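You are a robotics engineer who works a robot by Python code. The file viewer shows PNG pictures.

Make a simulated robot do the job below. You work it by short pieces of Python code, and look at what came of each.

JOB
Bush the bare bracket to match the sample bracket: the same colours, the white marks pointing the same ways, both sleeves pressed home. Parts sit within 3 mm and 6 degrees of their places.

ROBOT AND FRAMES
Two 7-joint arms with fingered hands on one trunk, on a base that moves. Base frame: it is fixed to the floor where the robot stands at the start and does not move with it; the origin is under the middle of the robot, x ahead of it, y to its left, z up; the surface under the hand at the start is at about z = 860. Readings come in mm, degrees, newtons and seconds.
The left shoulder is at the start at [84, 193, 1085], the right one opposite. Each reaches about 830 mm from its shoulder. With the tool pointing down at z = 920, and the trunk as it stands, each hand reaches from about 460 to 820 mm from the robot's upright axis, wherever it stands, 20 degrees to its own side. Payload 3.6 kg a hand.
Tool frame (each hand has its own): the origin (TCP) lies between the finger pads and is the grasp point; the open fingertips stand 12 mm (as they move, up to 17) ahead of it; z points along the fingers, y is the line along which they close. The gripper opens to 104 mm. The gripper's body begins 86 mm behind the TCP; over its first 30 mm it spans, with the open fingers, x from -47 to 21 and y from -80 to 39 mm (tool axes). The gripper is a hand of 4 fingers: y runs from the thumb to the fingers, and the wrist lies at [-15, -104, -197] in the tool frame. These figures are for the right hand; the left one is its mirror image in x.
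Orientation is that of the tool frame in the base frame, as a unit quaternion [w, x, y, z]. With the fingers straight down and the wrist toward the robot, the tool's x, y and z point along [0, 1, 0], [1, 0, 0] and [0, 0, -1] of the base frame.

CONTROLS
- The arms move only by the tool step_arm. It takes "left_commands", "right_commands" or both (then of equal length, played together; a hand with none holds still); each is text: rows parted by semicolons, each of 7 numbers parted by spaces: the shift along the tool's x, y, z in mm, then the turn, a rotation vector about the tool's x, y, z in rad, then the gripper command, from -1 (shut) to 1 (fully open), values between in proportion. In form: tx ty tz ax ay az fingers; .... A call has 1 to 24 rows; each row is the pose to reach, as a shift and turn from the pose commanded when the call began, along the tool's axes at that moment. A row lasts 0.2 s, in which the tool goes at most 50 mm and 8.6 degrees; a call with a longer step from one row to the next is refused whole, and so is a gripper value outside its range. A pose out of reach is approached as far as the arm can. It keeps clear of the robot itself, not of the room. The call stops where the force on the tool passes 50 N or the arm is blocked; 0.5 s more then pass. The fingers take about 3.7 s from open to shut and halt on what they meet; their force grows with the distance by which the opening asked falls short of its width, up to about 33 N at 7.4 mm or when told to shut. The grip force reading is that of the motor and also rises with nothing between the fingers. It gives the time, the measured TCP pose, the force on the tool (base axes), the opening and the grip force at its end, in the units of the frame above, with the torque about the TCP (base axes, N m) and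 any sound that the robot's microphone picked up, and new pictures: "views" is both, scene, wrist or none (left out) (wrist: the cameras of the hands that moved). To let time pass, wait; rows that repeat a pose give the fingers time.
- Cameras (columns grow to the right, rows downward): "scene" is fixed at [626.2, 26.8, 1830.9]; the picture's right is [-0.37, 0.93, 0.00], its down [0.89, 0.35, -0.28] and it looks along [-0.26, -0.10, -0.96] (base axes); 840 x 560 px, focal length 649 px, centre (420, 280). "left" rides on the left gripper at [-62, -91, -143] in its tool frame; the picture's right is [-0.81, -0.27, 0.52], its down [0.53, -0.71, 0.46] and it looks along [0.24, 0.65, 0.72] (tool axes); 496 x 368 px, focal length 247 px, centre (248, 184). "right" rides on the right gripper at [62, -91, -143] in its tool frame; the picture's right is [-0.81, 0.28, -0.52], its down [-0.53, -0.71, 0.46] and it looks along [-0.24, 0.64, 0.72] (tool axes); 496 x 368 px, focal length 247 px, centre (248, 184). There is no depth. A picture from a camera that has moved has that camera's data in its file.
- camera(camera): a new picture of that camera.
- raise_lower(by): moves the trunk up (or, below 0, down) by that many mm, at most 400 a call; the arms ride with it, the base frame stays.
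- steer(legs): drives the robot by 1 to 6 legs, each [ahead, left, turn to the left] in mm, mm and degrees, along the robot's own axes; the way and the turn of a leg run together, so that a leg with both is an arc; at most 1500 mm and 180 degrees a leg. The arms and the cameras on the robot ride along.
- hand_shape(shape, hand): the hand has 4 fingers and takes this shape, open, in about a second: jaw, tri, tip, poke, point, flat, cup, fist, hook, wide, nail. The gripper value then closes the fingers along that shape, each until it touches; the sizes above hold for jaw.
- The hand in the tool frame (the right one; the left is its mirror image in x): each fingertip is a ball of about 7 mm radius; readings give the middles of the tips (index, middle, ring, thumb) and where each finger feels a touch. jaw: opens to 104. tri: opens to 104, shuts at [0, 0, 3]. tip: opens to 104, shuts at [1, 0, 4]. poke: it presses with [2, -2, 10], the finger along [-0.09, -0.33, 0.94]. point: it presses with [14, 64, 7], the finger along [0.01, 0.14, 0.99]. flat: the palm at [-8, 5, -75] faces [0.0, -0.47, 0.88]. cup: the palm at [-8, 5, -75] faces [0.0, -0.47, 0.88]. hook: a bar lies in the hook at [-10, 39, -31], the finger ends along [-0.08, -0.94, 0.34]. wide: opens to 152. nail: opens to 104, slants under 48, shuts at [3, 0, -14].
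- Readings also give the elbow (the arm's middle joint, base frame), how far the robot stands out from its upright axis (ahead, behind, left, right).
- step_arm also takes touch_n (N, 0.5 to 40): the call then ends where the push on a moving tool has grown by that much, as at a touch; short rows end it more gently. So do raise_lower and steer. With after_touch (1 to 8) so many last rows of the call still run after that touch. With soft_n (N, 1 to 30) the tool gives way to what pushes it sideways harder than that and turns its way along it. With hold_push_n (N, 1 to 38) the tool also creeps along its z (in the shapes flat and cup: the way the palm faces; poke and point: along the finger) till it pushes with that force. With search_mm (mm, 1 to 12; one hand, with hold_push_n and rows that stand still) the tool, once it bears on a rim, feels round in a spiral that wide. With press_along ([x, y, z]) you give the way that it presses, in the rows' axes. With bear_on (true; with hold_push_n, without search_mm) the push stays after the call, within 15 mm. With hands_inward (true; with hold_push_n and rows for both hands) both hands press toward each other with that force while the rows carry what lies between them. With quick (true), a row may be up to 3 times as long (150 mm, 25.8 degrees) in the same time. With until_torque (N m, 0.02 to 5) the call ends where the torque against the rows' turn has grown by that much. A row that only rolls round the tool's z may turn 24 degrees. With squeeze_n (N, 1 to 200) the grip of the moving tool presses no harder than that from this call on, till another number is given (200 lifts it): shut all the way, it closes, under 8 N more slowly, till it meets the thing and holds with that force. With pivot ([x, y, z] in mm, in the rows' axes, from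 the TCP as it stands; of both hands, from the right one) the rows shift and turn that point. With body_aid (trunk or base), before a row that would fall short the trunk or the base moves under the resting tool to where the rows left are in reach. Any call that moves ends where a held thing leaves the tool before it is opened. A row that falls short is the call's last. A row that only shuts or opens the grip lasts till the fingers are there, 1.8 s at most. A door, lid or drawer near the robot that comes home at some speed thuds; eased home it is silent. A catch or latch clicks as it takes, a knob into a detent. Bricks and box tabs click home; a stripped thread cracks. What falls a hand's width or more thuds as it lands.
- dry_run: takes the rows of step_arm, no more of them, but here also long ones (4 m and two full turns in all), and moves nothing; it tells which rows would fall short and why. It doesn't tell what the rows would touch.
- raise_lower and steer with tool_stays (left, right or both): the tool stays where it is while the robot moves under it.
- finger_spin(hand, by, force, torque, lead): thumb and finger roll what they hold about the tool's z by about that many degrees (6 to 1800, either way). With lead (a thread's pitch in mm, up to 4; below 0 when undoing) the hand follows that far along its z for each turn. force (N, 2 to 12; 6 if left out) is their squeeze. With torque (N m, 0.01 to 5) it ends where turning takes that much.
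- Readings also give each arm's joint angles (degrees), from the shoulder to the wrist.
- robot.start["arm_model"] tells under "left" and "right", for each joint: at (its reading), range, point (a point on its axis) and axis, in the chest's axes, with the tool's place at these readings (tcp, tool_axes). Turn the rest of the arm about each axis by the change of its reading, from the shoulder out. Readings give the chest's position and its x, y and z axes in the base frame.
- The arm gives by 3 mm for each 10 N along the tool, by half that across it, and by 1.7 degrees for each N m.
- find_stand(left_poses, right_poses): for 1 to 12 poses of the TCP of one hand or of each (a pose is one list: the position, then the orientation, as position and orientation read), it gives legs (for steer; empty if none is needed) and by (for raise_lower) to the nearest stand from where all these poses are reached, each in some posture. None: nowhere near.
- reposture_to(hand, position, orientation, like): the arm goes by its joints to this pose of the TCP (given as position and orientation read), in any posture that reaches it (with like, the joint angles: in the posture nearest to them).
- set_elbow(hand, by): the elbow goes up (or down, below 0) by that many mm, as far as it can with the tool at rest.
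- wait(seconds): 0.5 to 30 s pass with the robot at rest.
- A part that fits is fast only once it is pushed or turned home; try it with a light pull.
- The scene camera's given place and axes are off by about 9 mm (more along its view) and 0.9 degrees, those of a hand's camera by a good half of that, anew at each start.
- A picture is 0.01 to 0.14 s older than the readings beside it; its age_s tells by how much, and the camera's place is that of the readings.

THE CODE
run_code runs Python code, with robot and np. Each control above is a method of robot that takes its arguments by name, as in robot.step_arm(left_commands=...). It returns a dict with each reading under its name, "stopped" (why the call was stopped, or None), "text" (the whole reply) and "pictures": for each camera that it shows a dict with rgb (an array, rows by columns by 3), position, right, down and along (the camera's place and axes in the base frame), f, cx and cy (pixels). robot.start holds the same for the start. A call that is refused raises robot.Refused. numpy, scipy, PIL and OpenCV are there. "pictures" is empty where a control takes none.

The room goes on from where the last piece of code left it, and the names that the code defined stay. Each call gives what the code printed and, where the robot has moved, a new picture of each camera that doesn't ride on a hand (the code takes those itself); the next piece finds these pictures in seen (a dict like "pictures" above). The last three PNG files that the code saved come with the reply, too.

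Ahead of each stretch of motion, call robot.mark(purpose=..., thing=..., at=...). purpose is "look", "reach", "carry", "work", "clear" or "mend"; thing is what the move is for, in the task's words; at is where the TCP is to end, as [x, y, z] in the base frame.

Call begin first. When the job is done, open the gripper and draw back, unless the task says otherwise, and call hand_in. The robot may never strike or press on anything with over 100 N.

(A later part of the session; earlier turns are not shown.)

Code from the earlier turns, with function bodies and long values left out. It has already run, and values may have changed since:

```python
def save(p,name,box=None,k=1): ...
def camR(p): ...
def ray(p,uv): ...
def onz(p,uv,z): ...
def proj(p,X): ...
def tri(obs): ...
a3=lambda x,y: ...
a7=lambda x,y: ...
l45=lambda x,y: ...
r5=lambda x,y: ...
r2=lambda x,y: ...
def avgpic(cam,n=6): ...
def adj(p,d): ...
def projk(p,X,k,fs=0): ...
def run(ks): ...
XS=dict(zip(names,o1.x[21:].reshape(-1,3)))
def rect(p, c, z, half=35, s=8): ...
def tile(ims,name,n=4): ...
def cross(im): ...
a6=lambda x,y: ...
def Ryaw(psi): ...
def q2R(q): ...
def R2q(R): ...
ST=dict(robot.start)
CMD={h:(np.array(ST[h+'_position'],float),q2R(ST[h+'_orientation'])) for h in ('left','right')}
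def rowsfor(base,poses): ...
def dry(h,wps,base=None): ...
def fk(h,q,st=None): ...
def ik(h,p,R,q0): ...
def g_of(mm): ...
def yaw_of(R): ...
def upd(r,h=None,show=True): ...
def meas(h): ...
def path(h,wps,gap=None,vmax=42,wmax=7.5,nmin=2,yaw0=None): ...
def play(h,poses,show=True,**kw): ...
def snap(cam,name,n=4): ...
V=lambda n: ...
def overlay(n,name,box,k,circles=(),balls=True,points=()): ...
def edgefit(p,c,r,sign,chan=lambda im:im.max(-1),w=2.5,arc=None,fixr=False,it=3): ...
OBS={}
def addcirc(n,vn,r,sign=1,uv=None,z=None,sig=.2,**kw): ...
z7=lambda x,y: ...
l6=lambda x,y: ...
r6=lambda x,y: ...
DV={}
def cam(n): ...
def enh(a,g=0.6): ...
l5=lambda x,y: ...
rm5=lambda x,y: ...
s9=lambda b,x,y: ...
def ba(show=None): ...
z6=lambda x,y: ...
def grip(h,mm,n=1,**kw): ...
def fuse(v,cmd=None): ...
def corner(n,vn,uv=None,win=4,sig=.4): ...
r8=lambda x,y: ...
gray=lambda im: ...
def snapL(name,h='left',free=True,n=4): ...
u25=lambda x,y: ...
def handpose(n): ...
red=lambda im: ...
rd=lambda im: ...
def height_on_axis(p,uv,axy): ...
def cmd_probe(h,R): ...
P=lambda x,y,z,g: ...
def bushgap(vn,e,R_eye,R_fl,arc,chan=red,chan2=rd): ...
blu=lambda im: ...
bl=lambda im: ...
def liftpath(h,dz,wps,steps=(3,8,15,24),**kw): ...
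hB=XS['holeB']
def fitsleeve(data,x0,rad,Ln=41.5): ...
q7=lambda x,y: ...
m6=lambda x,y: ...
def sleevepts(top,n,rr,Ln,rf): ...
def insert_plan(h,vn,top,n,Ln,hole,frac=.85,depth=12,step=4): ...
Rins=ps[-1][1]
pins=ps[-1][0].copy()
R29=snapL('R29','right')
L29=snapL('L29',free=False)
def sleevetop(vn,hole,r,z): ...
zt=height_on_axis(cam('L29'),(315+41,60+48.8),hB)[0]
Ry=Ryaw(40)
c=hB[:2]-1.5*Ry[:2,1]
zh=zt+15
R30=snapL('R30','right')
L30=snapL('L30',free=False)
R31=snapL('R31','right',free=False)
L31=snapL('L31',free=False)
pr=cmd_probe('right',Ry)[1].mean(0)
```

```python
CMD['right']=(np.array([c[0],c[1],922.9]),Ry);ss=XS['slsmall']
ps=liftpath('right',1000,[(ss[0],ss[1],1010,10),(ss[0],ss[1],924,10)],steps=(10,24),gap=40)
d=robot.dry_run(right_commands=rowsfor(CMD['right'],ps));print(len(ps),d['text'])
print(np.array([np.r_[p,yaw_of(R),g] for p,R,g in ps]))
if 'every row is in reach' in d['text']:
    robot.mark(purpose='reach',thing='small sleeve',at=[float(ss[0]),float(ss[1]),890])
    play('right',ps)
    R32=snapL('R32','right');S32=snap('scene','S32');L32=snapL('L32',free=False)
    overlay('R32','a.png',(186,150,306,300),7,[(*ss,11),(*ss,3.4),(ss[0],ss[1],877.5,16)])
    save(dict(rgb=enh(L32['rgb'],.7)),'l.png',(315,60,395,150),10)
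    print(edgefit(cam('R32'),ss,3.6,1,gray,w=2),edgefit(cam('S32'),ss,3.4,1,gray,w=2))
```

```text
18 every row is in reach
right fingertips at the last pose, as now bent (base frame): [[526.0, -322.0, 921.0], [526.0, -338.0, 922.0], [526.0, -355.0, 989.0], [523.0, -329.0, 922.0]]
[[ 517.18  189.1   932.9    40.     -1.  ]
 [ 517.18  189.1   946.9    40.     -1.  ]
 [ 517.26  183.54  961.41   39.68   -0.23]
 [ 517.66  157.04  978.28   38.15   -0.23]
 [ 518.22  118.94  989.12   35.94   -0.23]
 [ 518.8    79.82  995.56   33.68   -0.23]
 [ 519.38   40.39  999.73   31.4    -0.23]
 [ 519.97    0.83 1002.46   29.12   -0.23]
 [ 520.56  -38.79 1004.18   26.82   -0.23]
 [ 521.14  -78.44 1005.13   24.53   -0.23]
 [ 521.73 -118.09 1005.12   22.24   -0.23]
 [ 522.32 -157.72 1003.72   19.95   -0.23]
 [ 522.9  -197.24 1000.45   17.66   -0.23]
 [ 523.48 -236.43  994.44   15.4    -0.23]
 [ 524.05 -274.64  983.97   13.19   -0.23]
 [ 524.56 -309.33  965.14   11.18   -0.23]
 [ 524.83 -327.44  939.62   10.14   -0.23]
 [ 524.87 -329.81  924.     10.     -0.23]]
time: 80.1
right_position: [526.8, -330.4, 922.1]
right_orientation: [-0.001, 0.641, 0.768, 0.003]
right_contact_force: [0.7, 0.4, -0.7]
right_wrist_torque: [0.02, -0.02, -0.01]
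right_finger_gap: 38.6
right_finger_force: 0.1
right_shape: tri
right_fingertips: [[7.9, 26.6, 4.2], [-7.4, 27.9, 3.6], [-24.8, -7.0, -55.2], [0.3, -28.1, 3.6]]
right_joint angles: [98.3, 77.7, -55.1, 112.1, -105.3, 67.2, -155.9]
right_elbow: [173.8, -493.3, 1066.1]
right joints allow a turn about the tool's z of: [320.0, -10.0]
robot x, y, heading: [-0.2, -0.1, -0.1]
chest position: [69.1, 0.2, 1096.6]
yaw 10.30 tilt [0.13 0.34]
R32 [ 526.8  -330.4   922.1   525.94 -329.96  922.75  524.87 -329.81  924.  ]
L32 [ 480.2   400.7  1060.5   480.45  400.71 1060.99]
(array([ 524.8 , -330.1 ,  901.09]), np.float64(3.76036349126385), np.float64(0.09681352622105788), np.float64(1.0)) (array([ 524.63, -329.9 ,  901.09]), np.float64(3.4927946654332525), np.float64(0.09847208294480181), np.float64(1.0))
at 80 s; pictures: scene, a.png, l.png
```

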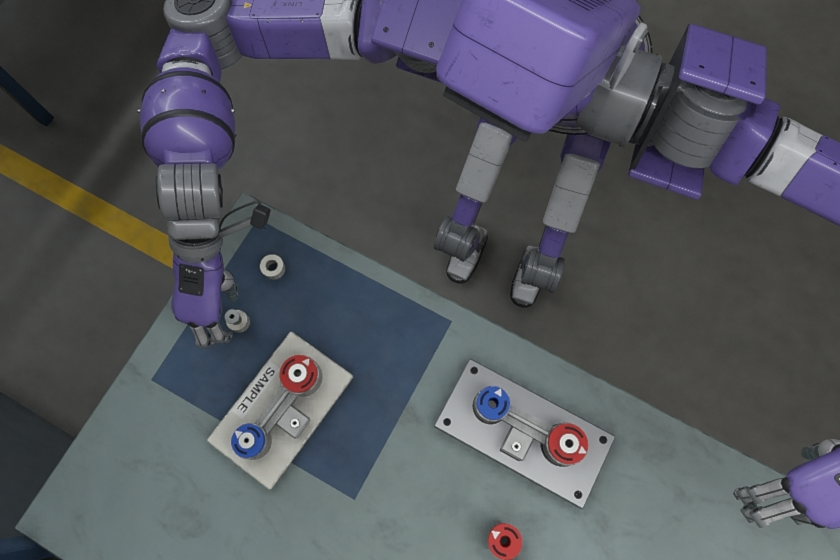

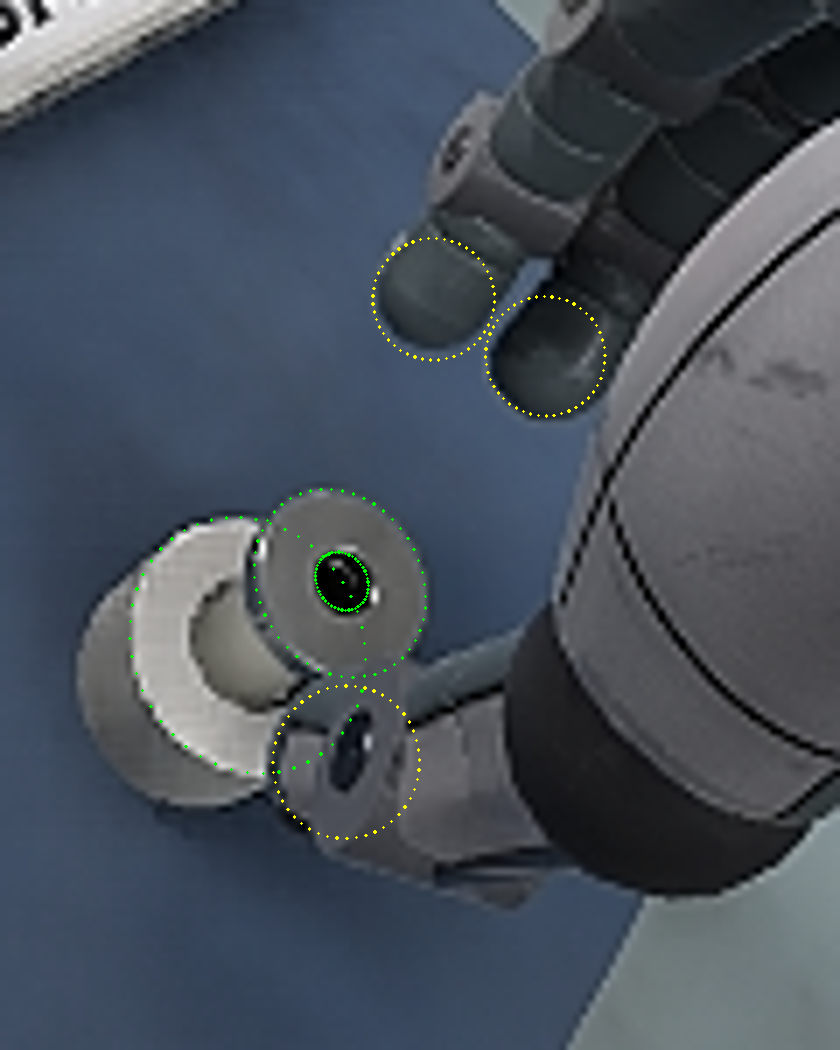

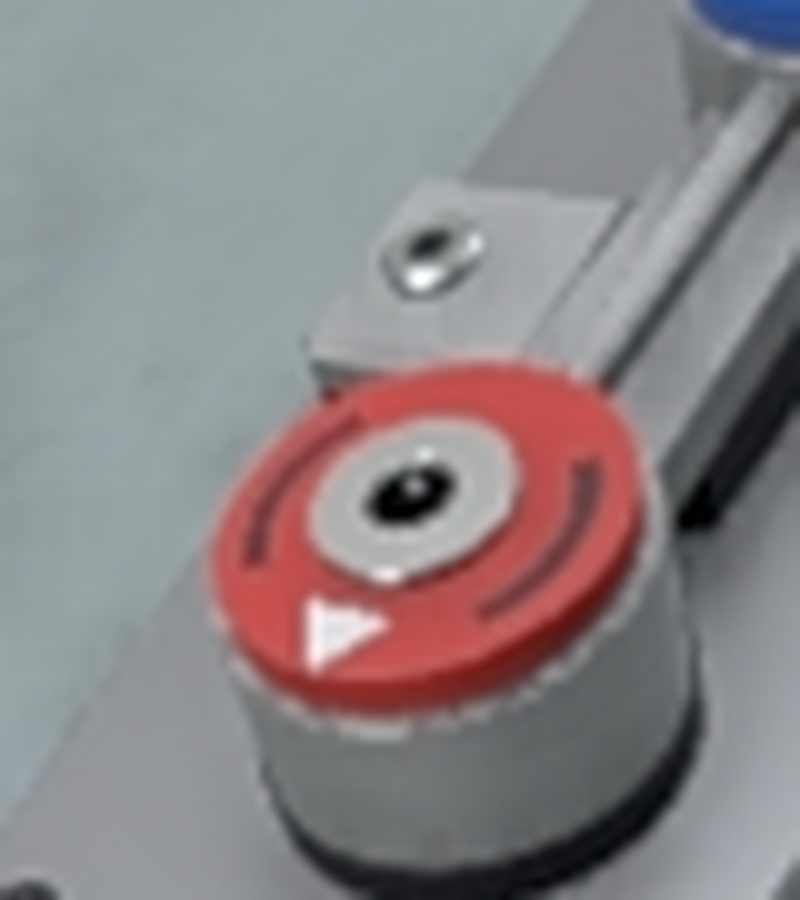

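```python
print(cmd_probe('right',Ryaw(10))[1].mean(0))
Ry=Ryaw(10)
play('right',path('right',[(524.2,-329.8,910,10),(524.2,-329.8,890.7,10)],vmax=5),touch_n=4)
R33=snapL('R33','right')
f=edgefit(cam('R33'),ss,3.6,1,gray,w=2);hp,hR=handpose('R33');tl=hR.T@(f[0]-hp);print(f,tl)
overlay('R33','a.png',(186,150,306,300),7,[(*ss,11),(*ss,3.4),(ss[0],ss[1],877.5,16)])
if not ST['stopped'] and np.linalg.norm(tl[:2])<1.6 and f[3]>.8:
    grip('right',0,n=3,squeeze_n=12)
    R34=snapL('R34','right');S34=snap('scene','S34')
    print(edgefit(cam('R34'),ss,3.6,1,gray,w=2))
    overlay('R34','b.png',(186,150,306,300),7,[(*ss,11),(*ss,3.4),(ss[0],ss[1],877.5,16)])
```

```text
[ 525.56 -330.12  924.55]
time: 82.3
right_position: [525.2, -330.0, 891.9]
right_orientation: [-0.001, 0.641, 0.767, 0.002]
right_contact_force: [0.6, 0.1, 0.6]
right_wrist_torque: [0.02, 0.03, 0.0]
right_finger_gap: 38.6
right_finger_force: 0.0
right_shape: tri
right_fingertips: [[7.9, 26.6, 4.2], [-7.4, 27.9, 3.6], [-24.8, -7.0, -55.2], [0.3, -28.1, 3.6]]
right_joint angles: [94.3, 78.5, -56.9, 112.9, -108.3, 62.1, -154.7]
right_elbow: [167.6, -492.1, 1057.1]
right joints allow a turn about the tool's z of: [340.0, -10.0]
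robot x, y, heading: [-0.2, -0.1, -0.1]
chest position: [69.1, 0.2, 1096.6]
yaw 10.23 tilt [0.06 0.25]
R33 [ 525.2  -330.    891.9   523.7  -328.49  891.19  524.2  -329.8   890.7 ]
(array([ 524.7 , -329.83,  901.09]), np.float64(3.7301425683915066), np.float64(0.1006742324865737), np.float64(0.9444444444444444)) [-0.42  0.28 -9.83]
time: 84.7
right_position: [525.3, -330.2, 891.9]
right_orientation: [-0.001, 0.641, 0.767, 0.002]
right_contact_force: [0.1, -0.3, 0.0]
right_mean force: [-0.06, -0.12, 0.01]
right_wrist_torque: [-0.01, -0.01, -0.03]
right_finger_gap: 5.4
right_finger_force: 12.6
right_shape: tri
right_fingertips: [[10.6, 6.8, 4.1], [-9.2, 9.0, 4.2], [-25.0, -6.2, -63.4], [0.2, -11.6, 2.4]]
right_touch: [[5.9, 6.3, 0.8], [-4.3, 4.6, 3.2], -, [0.3, -7.2, 0.9]]
right_joint angles: [94.3, 78.5, -56.8, 112.9, -108.3, 62.1, -154.7]
right_elbow: [167.6, -492.1, 1057.1]
right joints allow a turn about the tool's z of: [340.0, -10.0]
robot x, y, heading: [-0.2, -0.1, -0.1]
chest position: [69.1, 0.2, 1096.6]
yaw 10.23 tilt [0.06 0.25]
R34 [ 525.3  -330.2   891.9   523.72 -328.59  891.1   524.2  -329.8   890.7 ]
(array([ 525.81, -330.18,  901.09]), np.float64(2.1952409447772903), np.float64(0.1792494078083795), np.float64(0.875))
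at 85 s; pictures: scene, a.png, b.png
```

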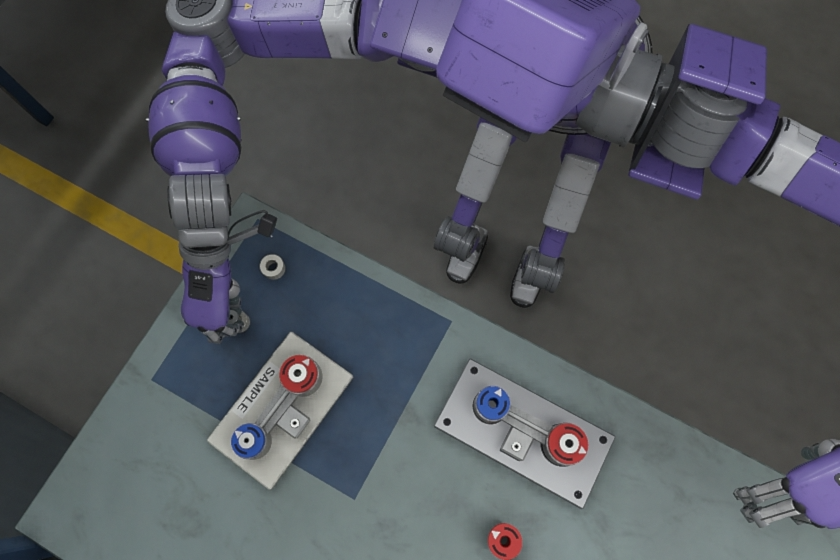

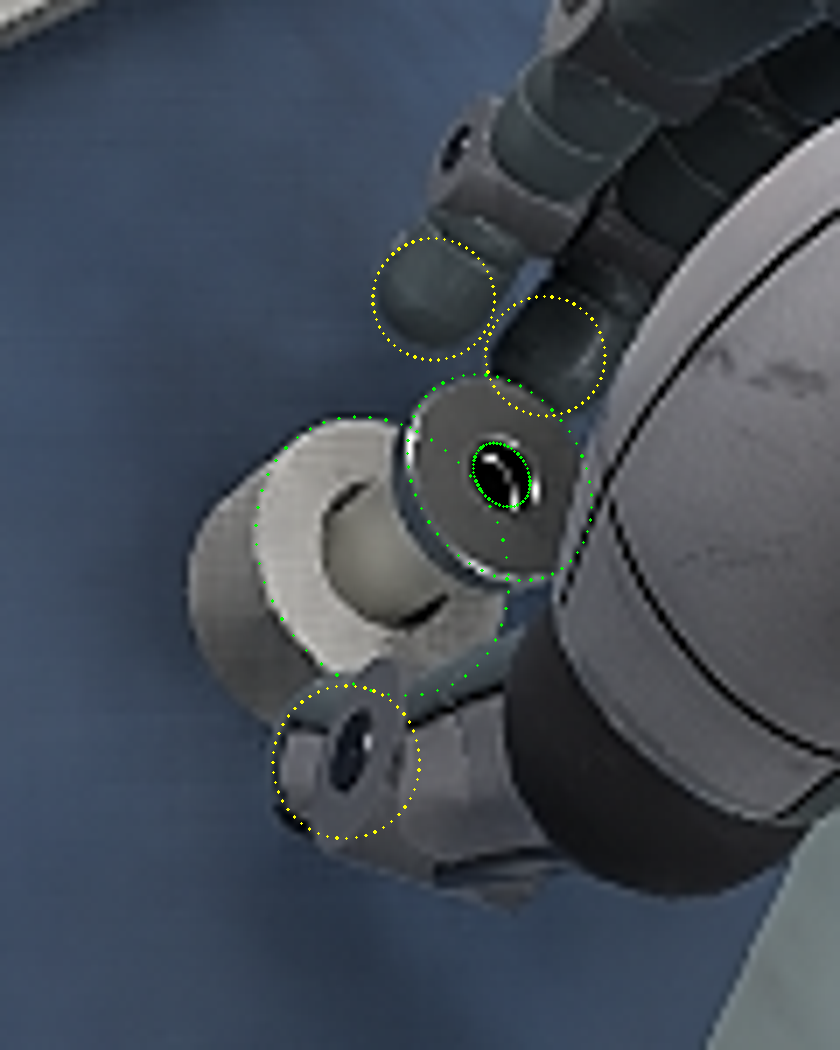

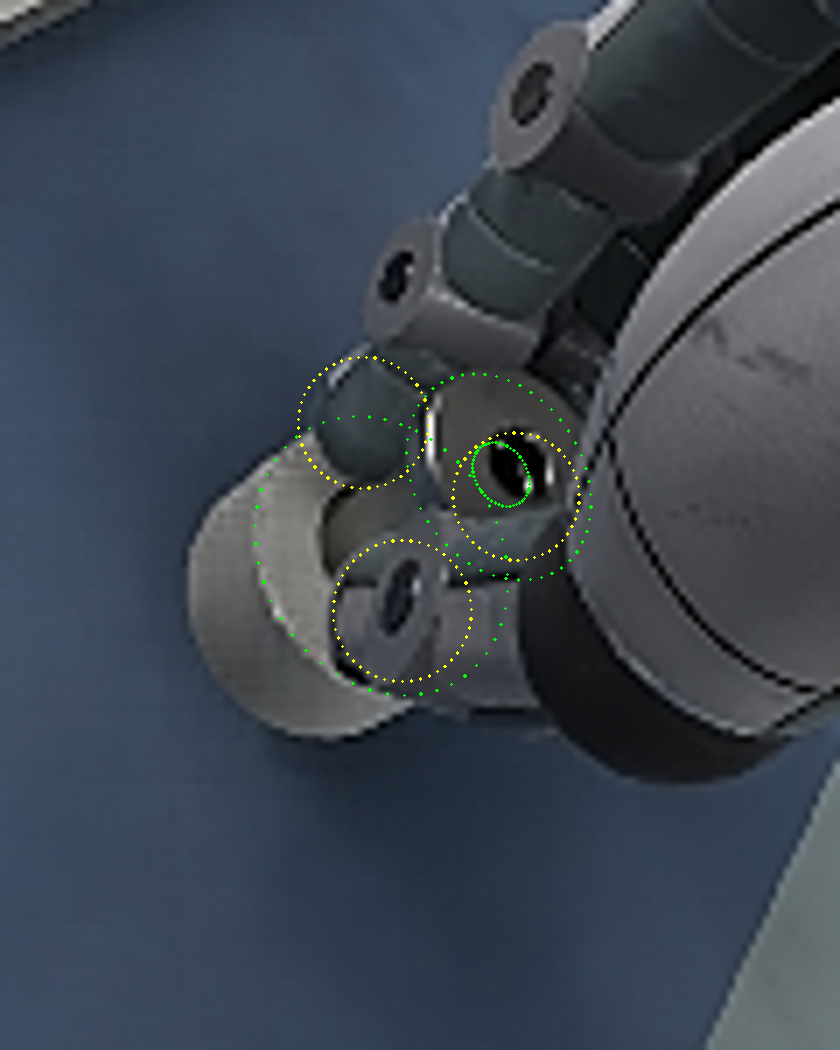

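```python
ps=liftpath('right',1000,[(504.2,76.3,1010,35),(504.2,76.3,976,35)])
d=robot.dry_run(right_commands=rowsfor(CMD['right'],ps));print(len(ps),d['text'])
if 'every row is in reach' in d['text']:
    robot.mark(purpose='carry',thing='small sleeve',at=[504.5,76,941])
    play('right',ps)
    R35=snapL('R35','right');S35=snap('scene','S35');L35=snapL('L35',free=False)
    save(dict(rgb=enh(R35['rgb'],.7)),'r.png',(195,180,285,270),10);save(dict(rgb=enh(L35['rgb'],.7)),'l.png',(360,0,440,80),12)
```

```text
17 every row is in reach
right fingertips at the last pose, as now bent (base frame): [[505.0, 88.0, 972.0], [517.0, 74.0, 972.0], [514.0, 52.0, 1039.0], [495.0, 69.0, 973.0]]
time: 88.5
right_position: [504.3, 77.2, 976.0]
right_orientation: [0.0, 0.462, 0.887, -0.001]
right_contact_force: [-0.3, 0.7, -1.0]
right_wrist_torque: [0.02, 0.02, 0.03]
right_finger_gap: 4.8
right_finger_force: 12.1
right_shape: tri
right_fingertips: [[8.4, 7.4, 3.9], [-9.2, 8.1, 4.6], [-25.0, -4.8, -65.9], [-1.1, -10.9, 2.9]]
right_touch: [[6.3, 5.3, 0.9], [-5.2, 5.1, 3.7], -, [0.0, -7.6, 2.3]]
right_joint angles: [118.5, 17.8, -68.3, 106.5, -117.5, 86.9, -131.6]
right_elbow: [387.7, -260.0, 1069.7]
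right joints allow a turn about the tool's z of: [130.0, -30.0]
robot x, y, heading: [-0.2, -0.1, -0.1]
chest position: [66.5, 0.8, 1097.4]
yaw 34.97 tilt [-0.05 -0.1 ]
R35 [504.3   77.2  976.   502.94  76.89 976.34 504.2   76.3  976.  ]
L35 [ 480.4   400.5  1060.4   480.64  400.53 1060.98]
at 89 s; pictures: scene, r.png, l.png
```

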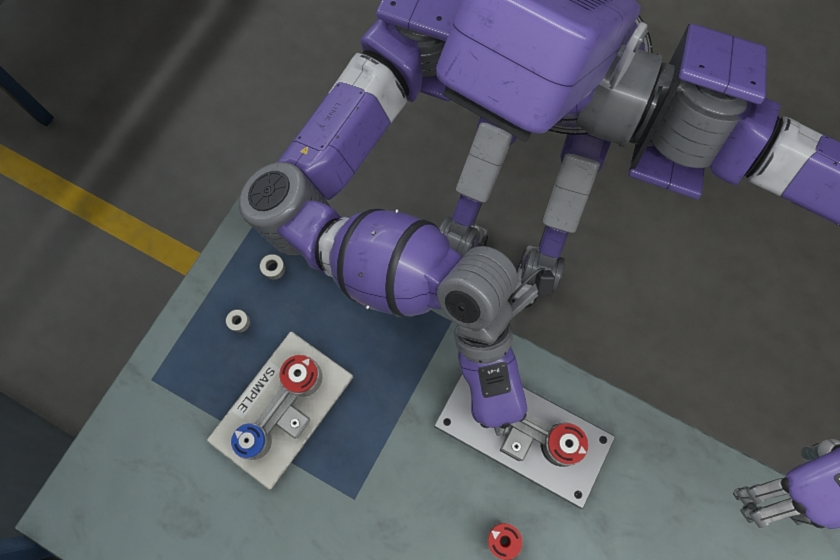

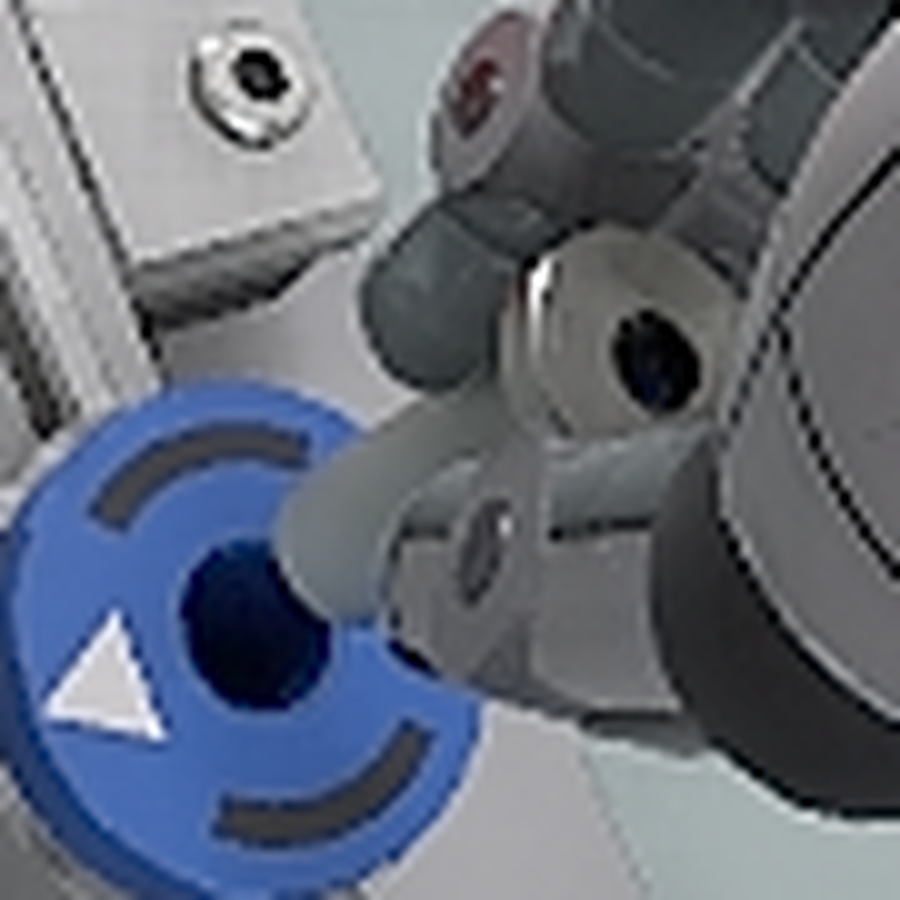

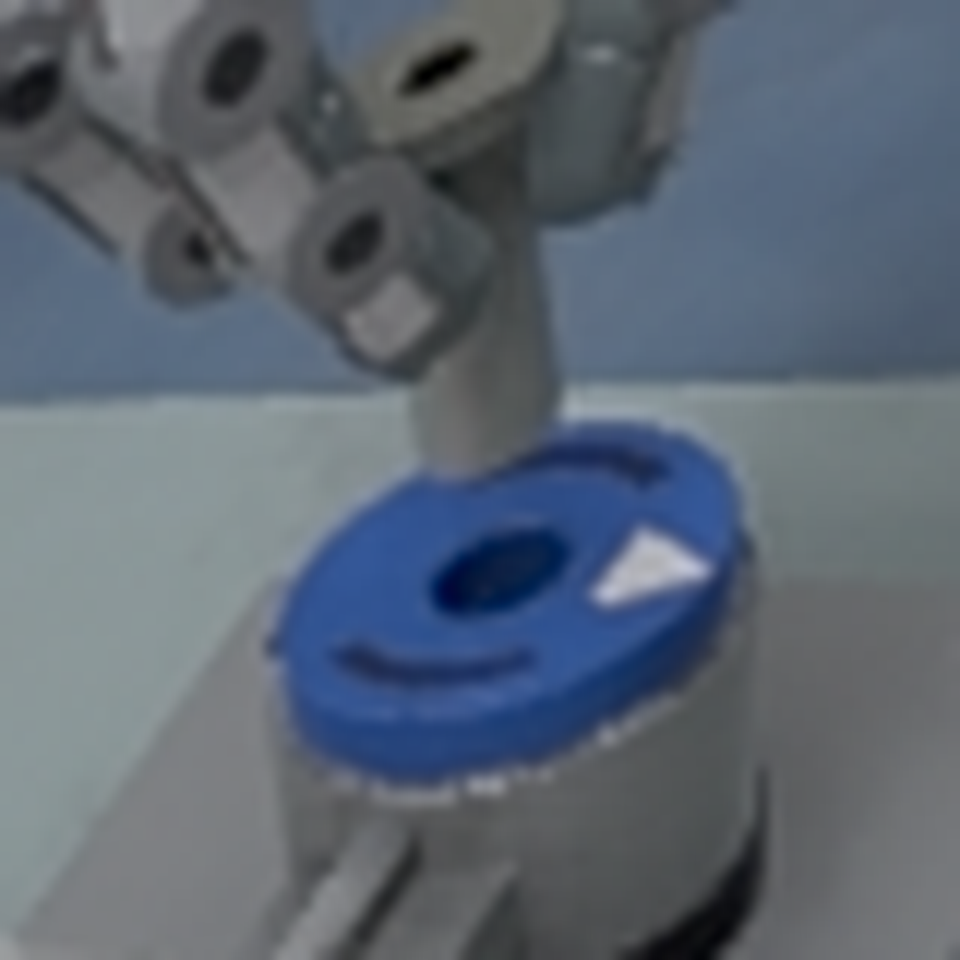

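```python
addcirc('holeS','R35',7.1,1,chan=bl,arc=(90,330),w=1.5,sig=.25)
addcirc('bolt','R35',2.9,1,chan=gray,w=1.5,sig=.3)
for n_ in ('screw2','screw4'): addcirc(n_,'R35',5.7,1,chan=gray,sig=.4)
addcirc('holeS','L35',7.1,1,w=1.5,sig=.2)
for n_ in ('screw2','screw3','screw4'): addcirc(n_,'L35',5.6,1,chan=gray,sig=.4)
addcirc('smallred','L35',7,1,sig=.25)
ba(['holeB','holeS'])
hB=XS['holeB'];hS=XS['holeS']
q10=lambda x,y:np.array((195+x/10,180+y/10));m12=lambda x,y:np.array((360+x/12,y/12))
top,n,rr,Ln=fitsleeve([('R35',q10(657,362),[q10(305,480),q10(340,452),q10(385,421)],[q10(275,520),q10(277,560),q10(300,597),q10(345,622)]),
 ('L35',m12(437,69),[m12(541,250),m12(550,315),m12(558,375),m12(411,405)],[m12(556,420),m12(525,455),m12(480,475),m12(440,474),m12(418,450)])],[504.5,76,987],6.8)
print(handpose('R35')[0],[onz(cam(v),OBS[('holeS',v)][0],hS[2]) for v in ('R35','L35')])
overlay('R35','a.png',(205,190,285,270),11,[(*hS,7)],balls=False,points=sleevepts(top,n,rr,Ln,11))
overlay('L35','b.png',(370,0,430,65),13,[(*hS,7)],balls=False,points=sleevepts(top,n,rr,Ln,11))
```

```text
holeS R35 [503.87  76.17 926.21] r 7.40 e 0.11 f 1.00 moved px [-0.64  0.21]
bolt R35 [546.12 126.82 910.12] r 3.17 e 0.10 f 1.00 moved px [-0.33  0.6 ]
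screw2 R35 [488.35 243.87 874.75] r 6.13 e 0.18 f 1.00 moved px [-0.27  0.37]
screw4 R35 [462.65  35.57 874.65] r 5.95 e 0.10 f 1.00 moved px [-0.44  0.63]
holeS L35 [504.15  76.04 926.21] r 6.80 e 0.10 f 1.00 moved px [ 0.3  -0.02]
screw2 L35 [488.36 243.86 874.75] r 5.78 e 0.10 f 1.00 moved px [ 0.46 -0.18]
screw3 L35 [573.61 233.43 874.73] r 5.83 e 0.20 f 1.00 moved px [ 0.35 -0.08]
screw4 L35 [463.06  35.85 874.65] r 6.06 e 0.20 f 1.00 moved px [0.12 0.03]
smallred L35 [669.21 155.78 898.16] r 6.62 e 0.12 f 1.00 moved px [0.17 0.03]
chi2 127.12787423683417 dof 293
S [  0.99  -4.68 -13.1    0.27  -0.82  -0.04] [0.89 1.88 0.9  0.11 0.06 0.04]
L [-2.69  1.2   2.23 -0.37  0.61  0.12] [0.4  0.38 0.53 0.07 0.07 0.06]
R [ 0.55  3.97 -3.49 -0.35 -0.03  0.41] [0.45 0.41 0.62 0.07 0.09 0.07]
holeB [518.26 190.04 926.19] [0.34 0.28 0.58]
holeS [504.38  76.18 926.2 ] [0.33 0.28 0.6 ]
top [507.06  76.75 987.05] tilt [ 4.42 -1.34] r,L [ 6.76 41.45] bottom [503.88  77.72 945.74] res [-0.05 -0.02 -0.33  0.04  0.16  0.19  0.29  0.06 -0.2  -0.02 -0.04 -0.09 -0.02  0.02 -0.03 -0.23  0.12  0.1  -0.36  0.29 -0.04 -0.01]
[504.04  76.89 976.3 ] [array([504.32,  76.28, 926.2 ]), array([504.36,  76.17, 926.2 ])]
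at 89 s; pictures: a.png, b.png
```

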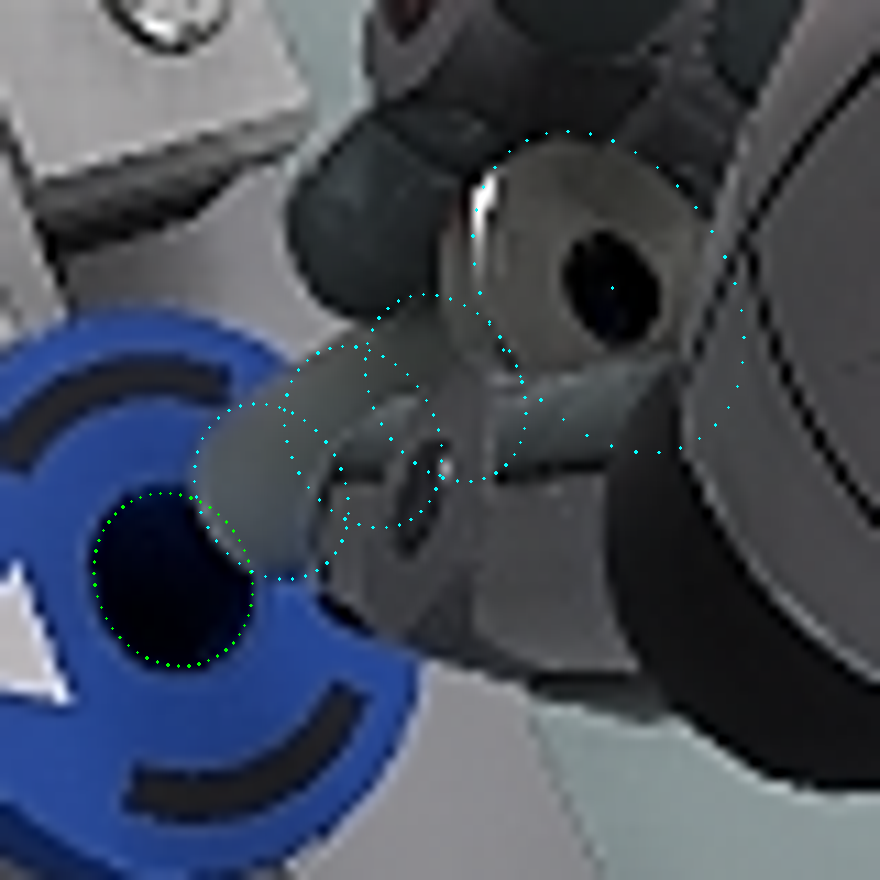

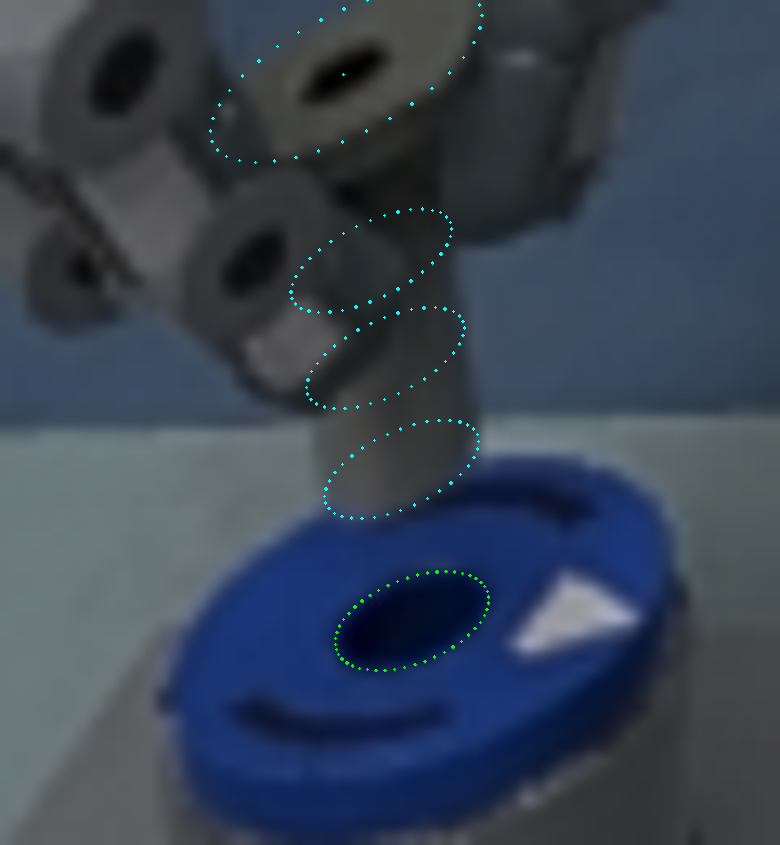

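```python
ps=insert_plan('right','R35',top,n,Ln,hS+[-0.1,0.05,0],frac=.9,depth=15)
print(np.array([p for p,_,_ in ps]))
robot.mark(purpose='carry',thing='small sleeve',at=[float(v) for v in ps[-1][0]])
play('right',ps,touch_n=4)
Rins=ps[-1][1];pins=ps[-1][0].copy()
R36=snapL('R36','right',free=False);L36=snapL('L36',free=False)
save(dict(rgb=enh(R36['rgb'],.7)),'r.png',(195,180,285,270),10);save(dict(rgb=enh(L36['rgb'],.7)),'l.png',(360,0,440,80),12)
```

```text
[[503.63  76.02 972.  ]
 [503.06  75.74 967.98]
 [502.49  75.46 963.95]
 [502.49  75.46 959.95]
 [502.49  75.46 955.95]
 [502.49  75.46 951.95]
 [502.49  75.46 947.95]
 [502.49  75.46 943.95]
 [502.49  75.46 941.41]]
time: 90.6
right_position: [502.6, 75.9, 942.7]
right_orientation: [0.036, 0.46, 0.887, 0.007]
right_contact_force: [-0.8, 0.3, -0.4]
right_wrist_torque: [0.02, 0.03, 0.01]
right_finger_gap: 4.7
right_finger_force: 12.0
right_shape: tri
right_fingertips: [[8.4, 7.4, 3.9], [-9.2, 8.1, 4.6], [-25.0, -4.8, -65.9], [-1.1, -10.9, 2.9]]
right_touch: [[6.8, 4.9, 1.7], [-5.2, 5.8, 3.2], -, [0.6, -7.7, 2.3]]
right_joint angles: [115.5, 19.3, -72.5, 111.2, -125.3, 84.6, -129.1]
right_elbow: [387.8, -271.3, 1051.9]
right joints allow a turn about the tool's z of: [140.0, -30.0]
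robot x, y, heading: [-0.2, -0.1, -0.1]
chest position: [66.3, 0.8, 1097.4]
yaw 35.25 tilt [ 4.03 -1.19]
R36 [502.6   75.9  942.7  503.1   75.73 943.28]
L36 [ 480.2   400.6  1060.5   480.45  400.61 1060.99]
at 91 s; pictures: scene, r.png, l.png
```

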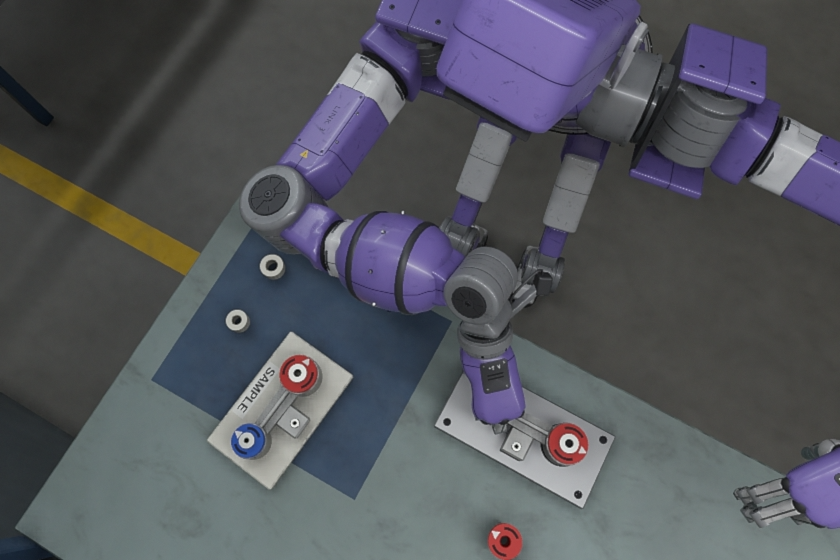

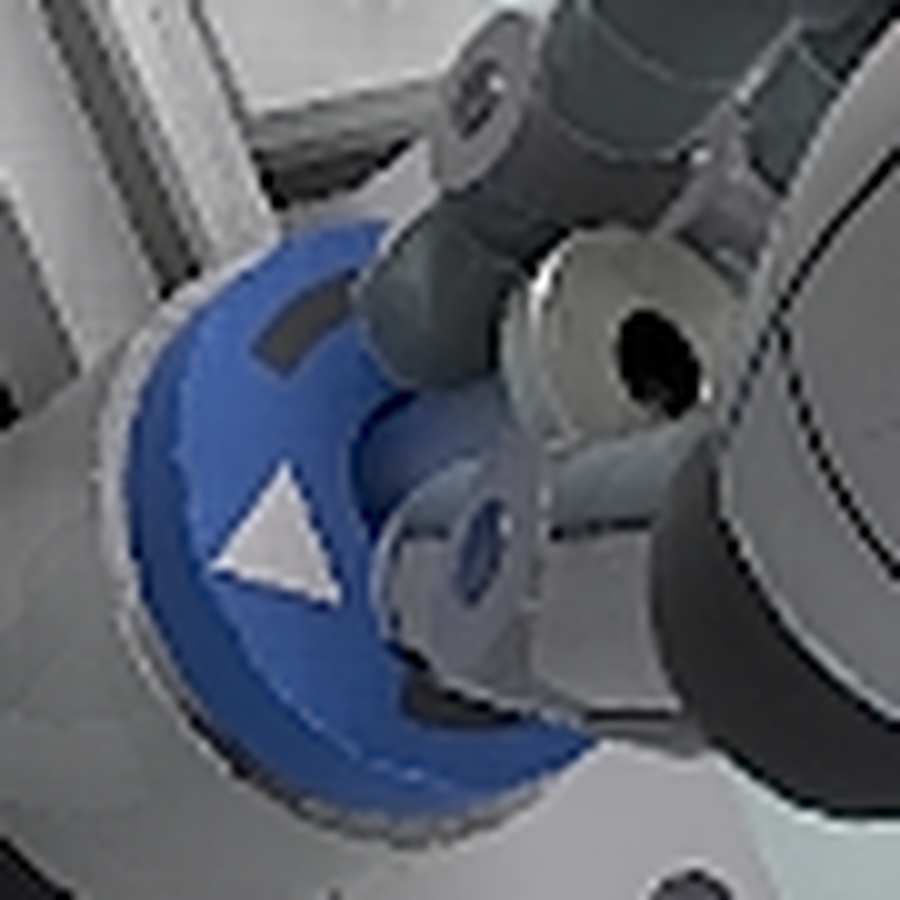

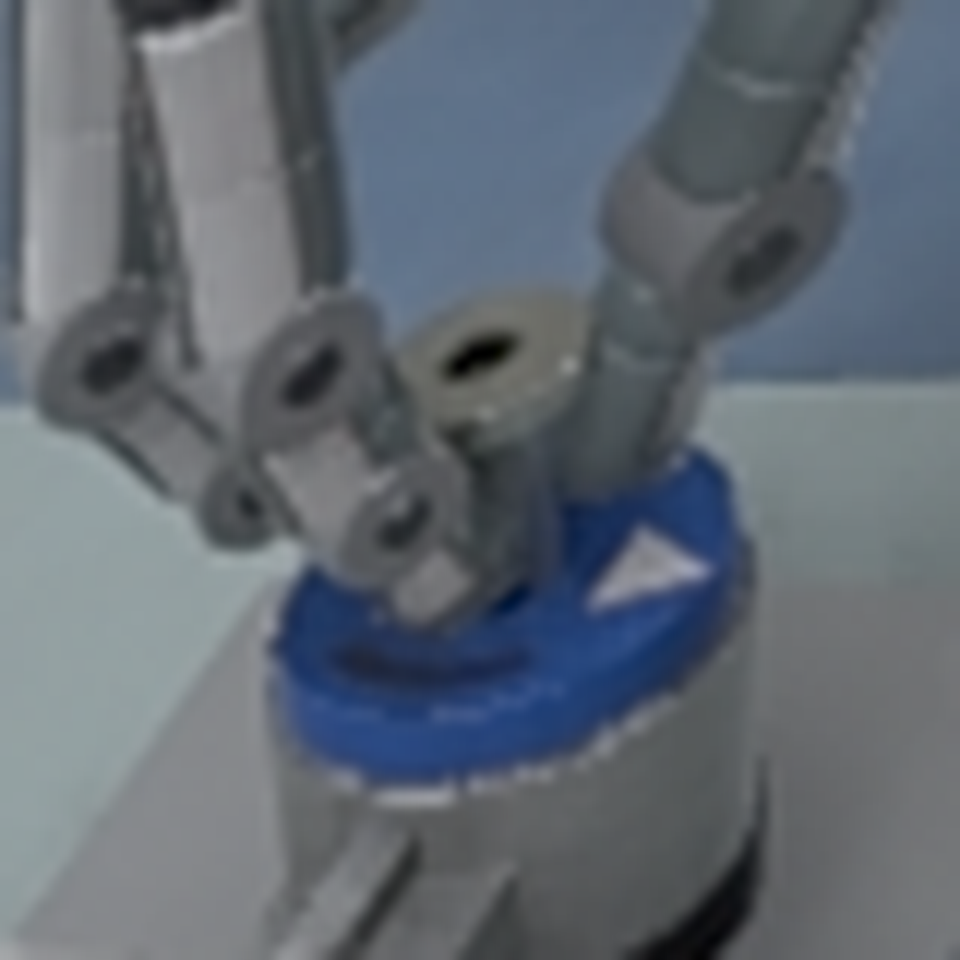

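```python
robot.mark(purpose='work',thing='small sleeve',at=[504.4,76.2,941])
grip('right',32)
R37=snapL('R37','right');L37=snapL('L37',free=False);DV['L37']=DV['L35']
zt=sleevetop('R37',hS,3.6,932);sleevetop('L37',hS,3.6,932)
save(dict(rgb=enh(R37['rgb'],.7)),'r.png',(195,180,285,270),10);save(dict(rgb=enh(L37['rgb'],.7)),'l.png',(360,0,440,80),12)
```

```text
time: 92.2
right_position: [502.8, 75.9, 942.7]
right_orientation: [0.035, 0.461, 0.887, 0.007]
right_contact_force: [-0.1, 0.9, 0.1]
right_mean force: [-0.09, 0.25, -0.18]
right_wrist_torque: [0.0, 0.01, 0.02]
right_finger_gap: 30.9
right_finger_force: 0.0
right_shape: tri
right_fingertips: [[8.4, 23.4, 3.7], [-9.3, 22.5, 4.4], [-25.1, -7.9, -55.6], [-0.2, -23.3, 3.7]]
right_joint angles: [115.5, 19.3, -72.5, 111.2, -125.3, 84.6, -129.1]
right_elbow: [387.8, -271.3, 1051.9]
right joints allow a turn about the tool's z of: [140.0, -30.0]
robot x, y, heading: [-0.2, -0.1, -0.1]
chest position: [66.4, 0.8, 1097.4]
yaw 35.15 tilt [ 3.93 -1.14]
R37 [502.8   75.9  942.7  503.18  75.66 943.19 502.49  75.46 941.41]
L37 [ 480.2   400.6  1060.4   480.45  400.72 1060.99]
R37 sleeve top (np.float64(930.9222141688308), array([ 0.01, -0.32])) r 3.7928635722621697
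L37 sleeve top (np.float64(931.9485281546539), array([-0.42, -0.17])) r 3.4828057811404043
at 92 s; pictures: scene, r.png, l.png
```

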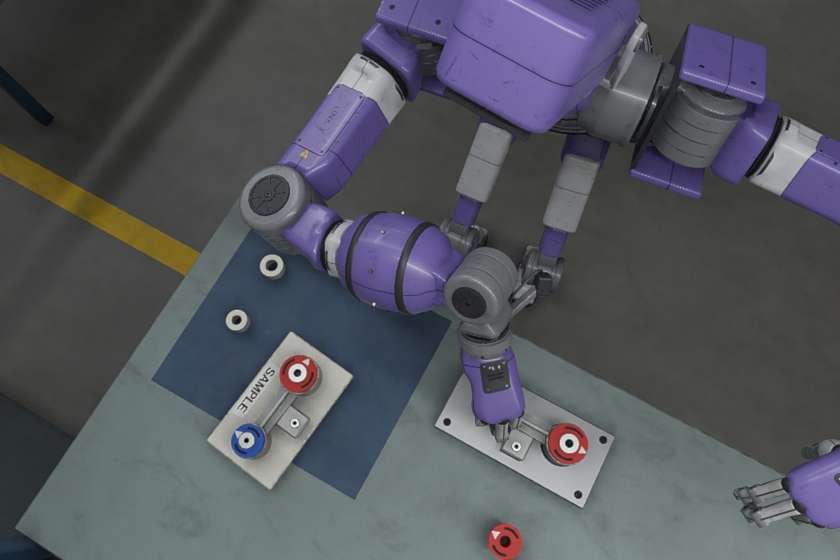

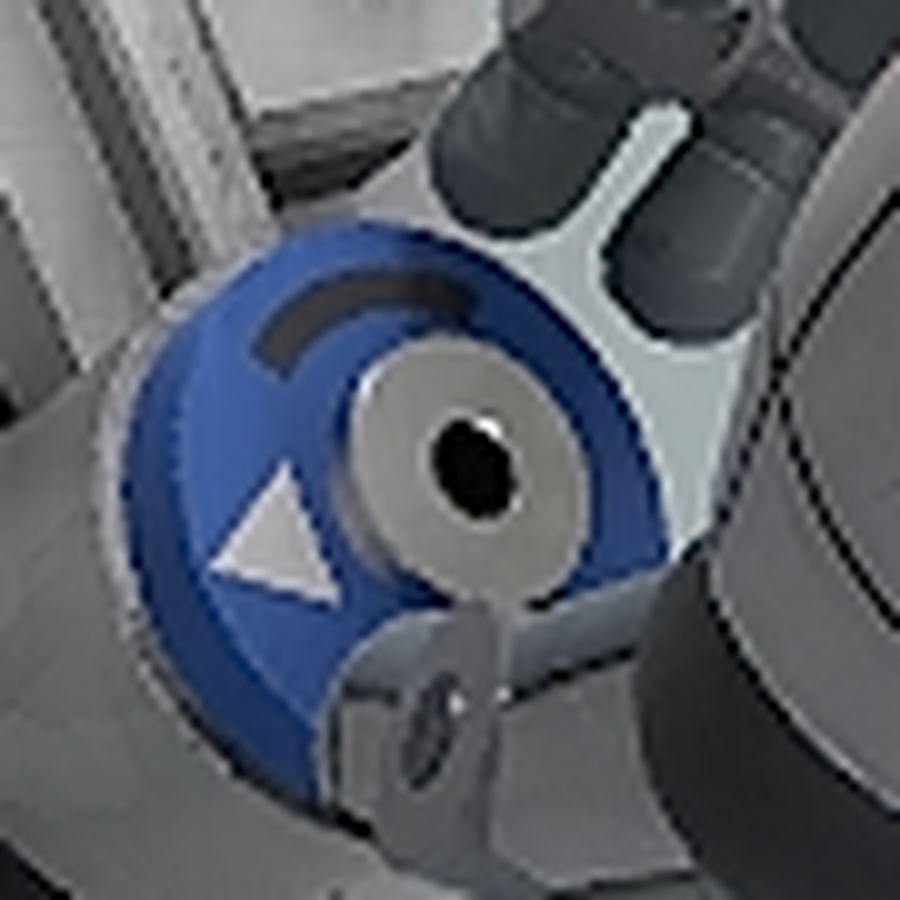

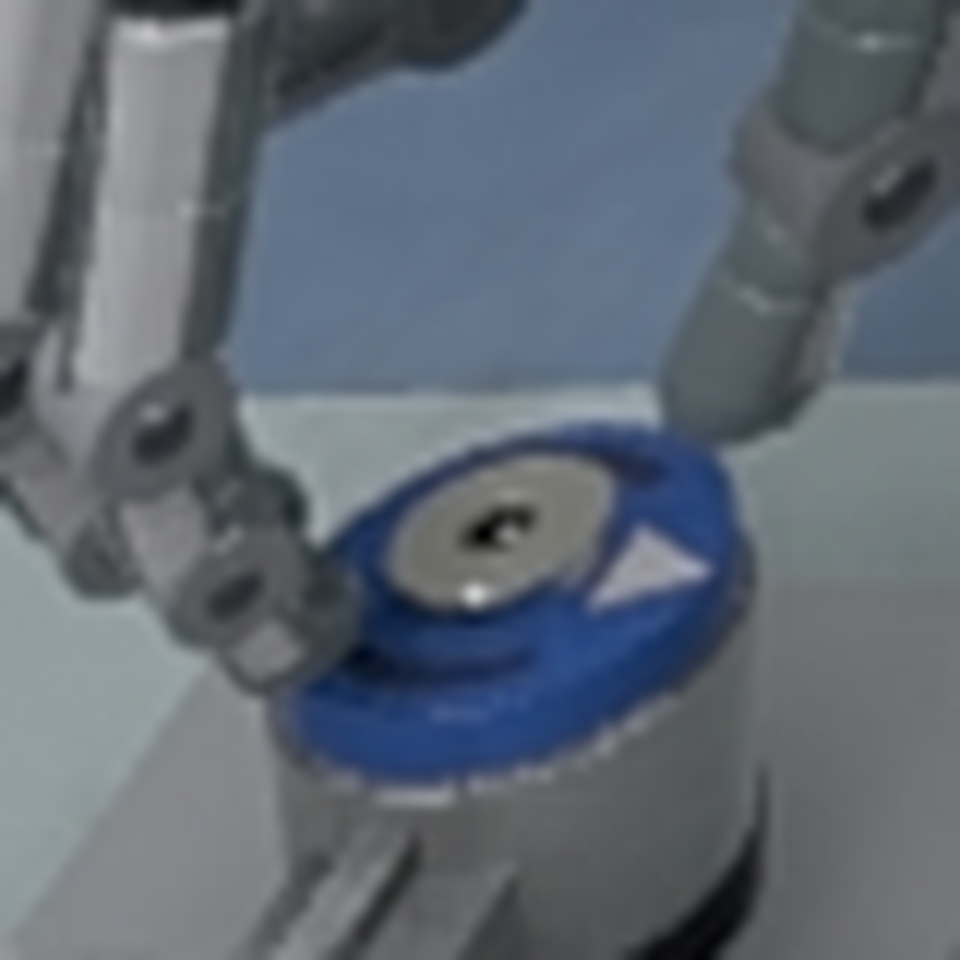

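```python
Ry=Ryaw(35);c=hS[:2]-1.5*Ry[:2,1]-[0.1,0.5];zh=946.5
robot.mark(purpose='work',thing='small sleeve',at=[float(c[0]),float(c[1]),941])
play('right',[P(*c,zh-1,32),P(*c,zh,32),P(*c,zh,0)],squeeze_n=20)
if not ST['stopped'] and ST['right_finger_gap']<2:
    play('right',[P(*c,zh,0)]*9,hold_push_n=32)
    R38=snapL('R38','right',free=False);L38=snapL('L38',free=False)
    save(dict(rgb=enh(R38['rgb'],.7)),'r.png',(195,180,285,270),10);save(dict(rgb=enh(L38['rgb'],.7)),'l.png',(360,0,440,80),12)
    pr=cmd_probe('right',Ry)[1].mean(0);print(pr)
```

```text
time: 94.6
right_position: [504.0, 75.5, 946.6]
right_orientation: [0.001, 0.461, 0.888, -0.001]
right_contact_force: [0.2, 0.2, 0.2]
right_wrist_torque: [-0.04, 0.03, 0.0]
right_finger_gap: 0.0
right_finger_force: 10.0
right_shape: tri
right_fingertips: [[8.4, 2.4, 4.8], [-8.5, 1.7, 3.2], [-25.1, -6.9, -57.0], [-0.4, -4.9, 2.1]]
right_joint angles: [115.5, 19.3, -70.7, 108.4, -120.7, 84.3, -130.8]
right_elbow: [385.0, -268.1, 1056.3]
right joints allow a turn about the tool's z of: [140.0, -30.0]
robot x, y, heading: [-0.2, -0.1, -0.1]
chest position: [66.4, 0.8, 1097.4]
yaw 35.13 tilt [ 0.05 -0.15]
time: 96.8
right_position: [507.2, 75.4, 942.0]
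right_orientation: [0.004, 0.463, 0.886, 0.014]
right_contact_force: [8.8, -1.1, 31.8]
right_mean force: [3.88, 0.67, 23.41]
right_wrist_torque: [0.26, 0.05, -0.05]
right_finger_gap: 0.0
right_finger_force: 19.7
right_shape: tri
right_fingertips: [[9.8, -0.7, 2.6], [-7.8, 0.2, 1.8], [-25.1, -3.9, -64.7], [0.7, -2.4, 0.8]]
right_touch: [[6.8, 1.6, 7.6], -, -, -]
right_joint angles: [114.5, 20.0, -71.0, 108.9, -122.6, 82.6, -130.4]
right_elbow: [384.4, -272.5, 1049.8]
right joints allow a turn about the tool's z of: [140.0, -30.0]
robot x, y, heading: [-0.2, -0.1, -0.1]
chest position: [66.7, -0.4, 1098.8]
heard: snap
yaw 34.81 tilt [1.15 1.21]
R38 [507.2   75.4  942.   506.32  74.75 941.92]
L38 [ 478.2   400.7  1062.2   478.77  401.54 1060.45]
[503.56  74.37 924.12]
at 97 s; pictures: scene, r.png, l.png
```

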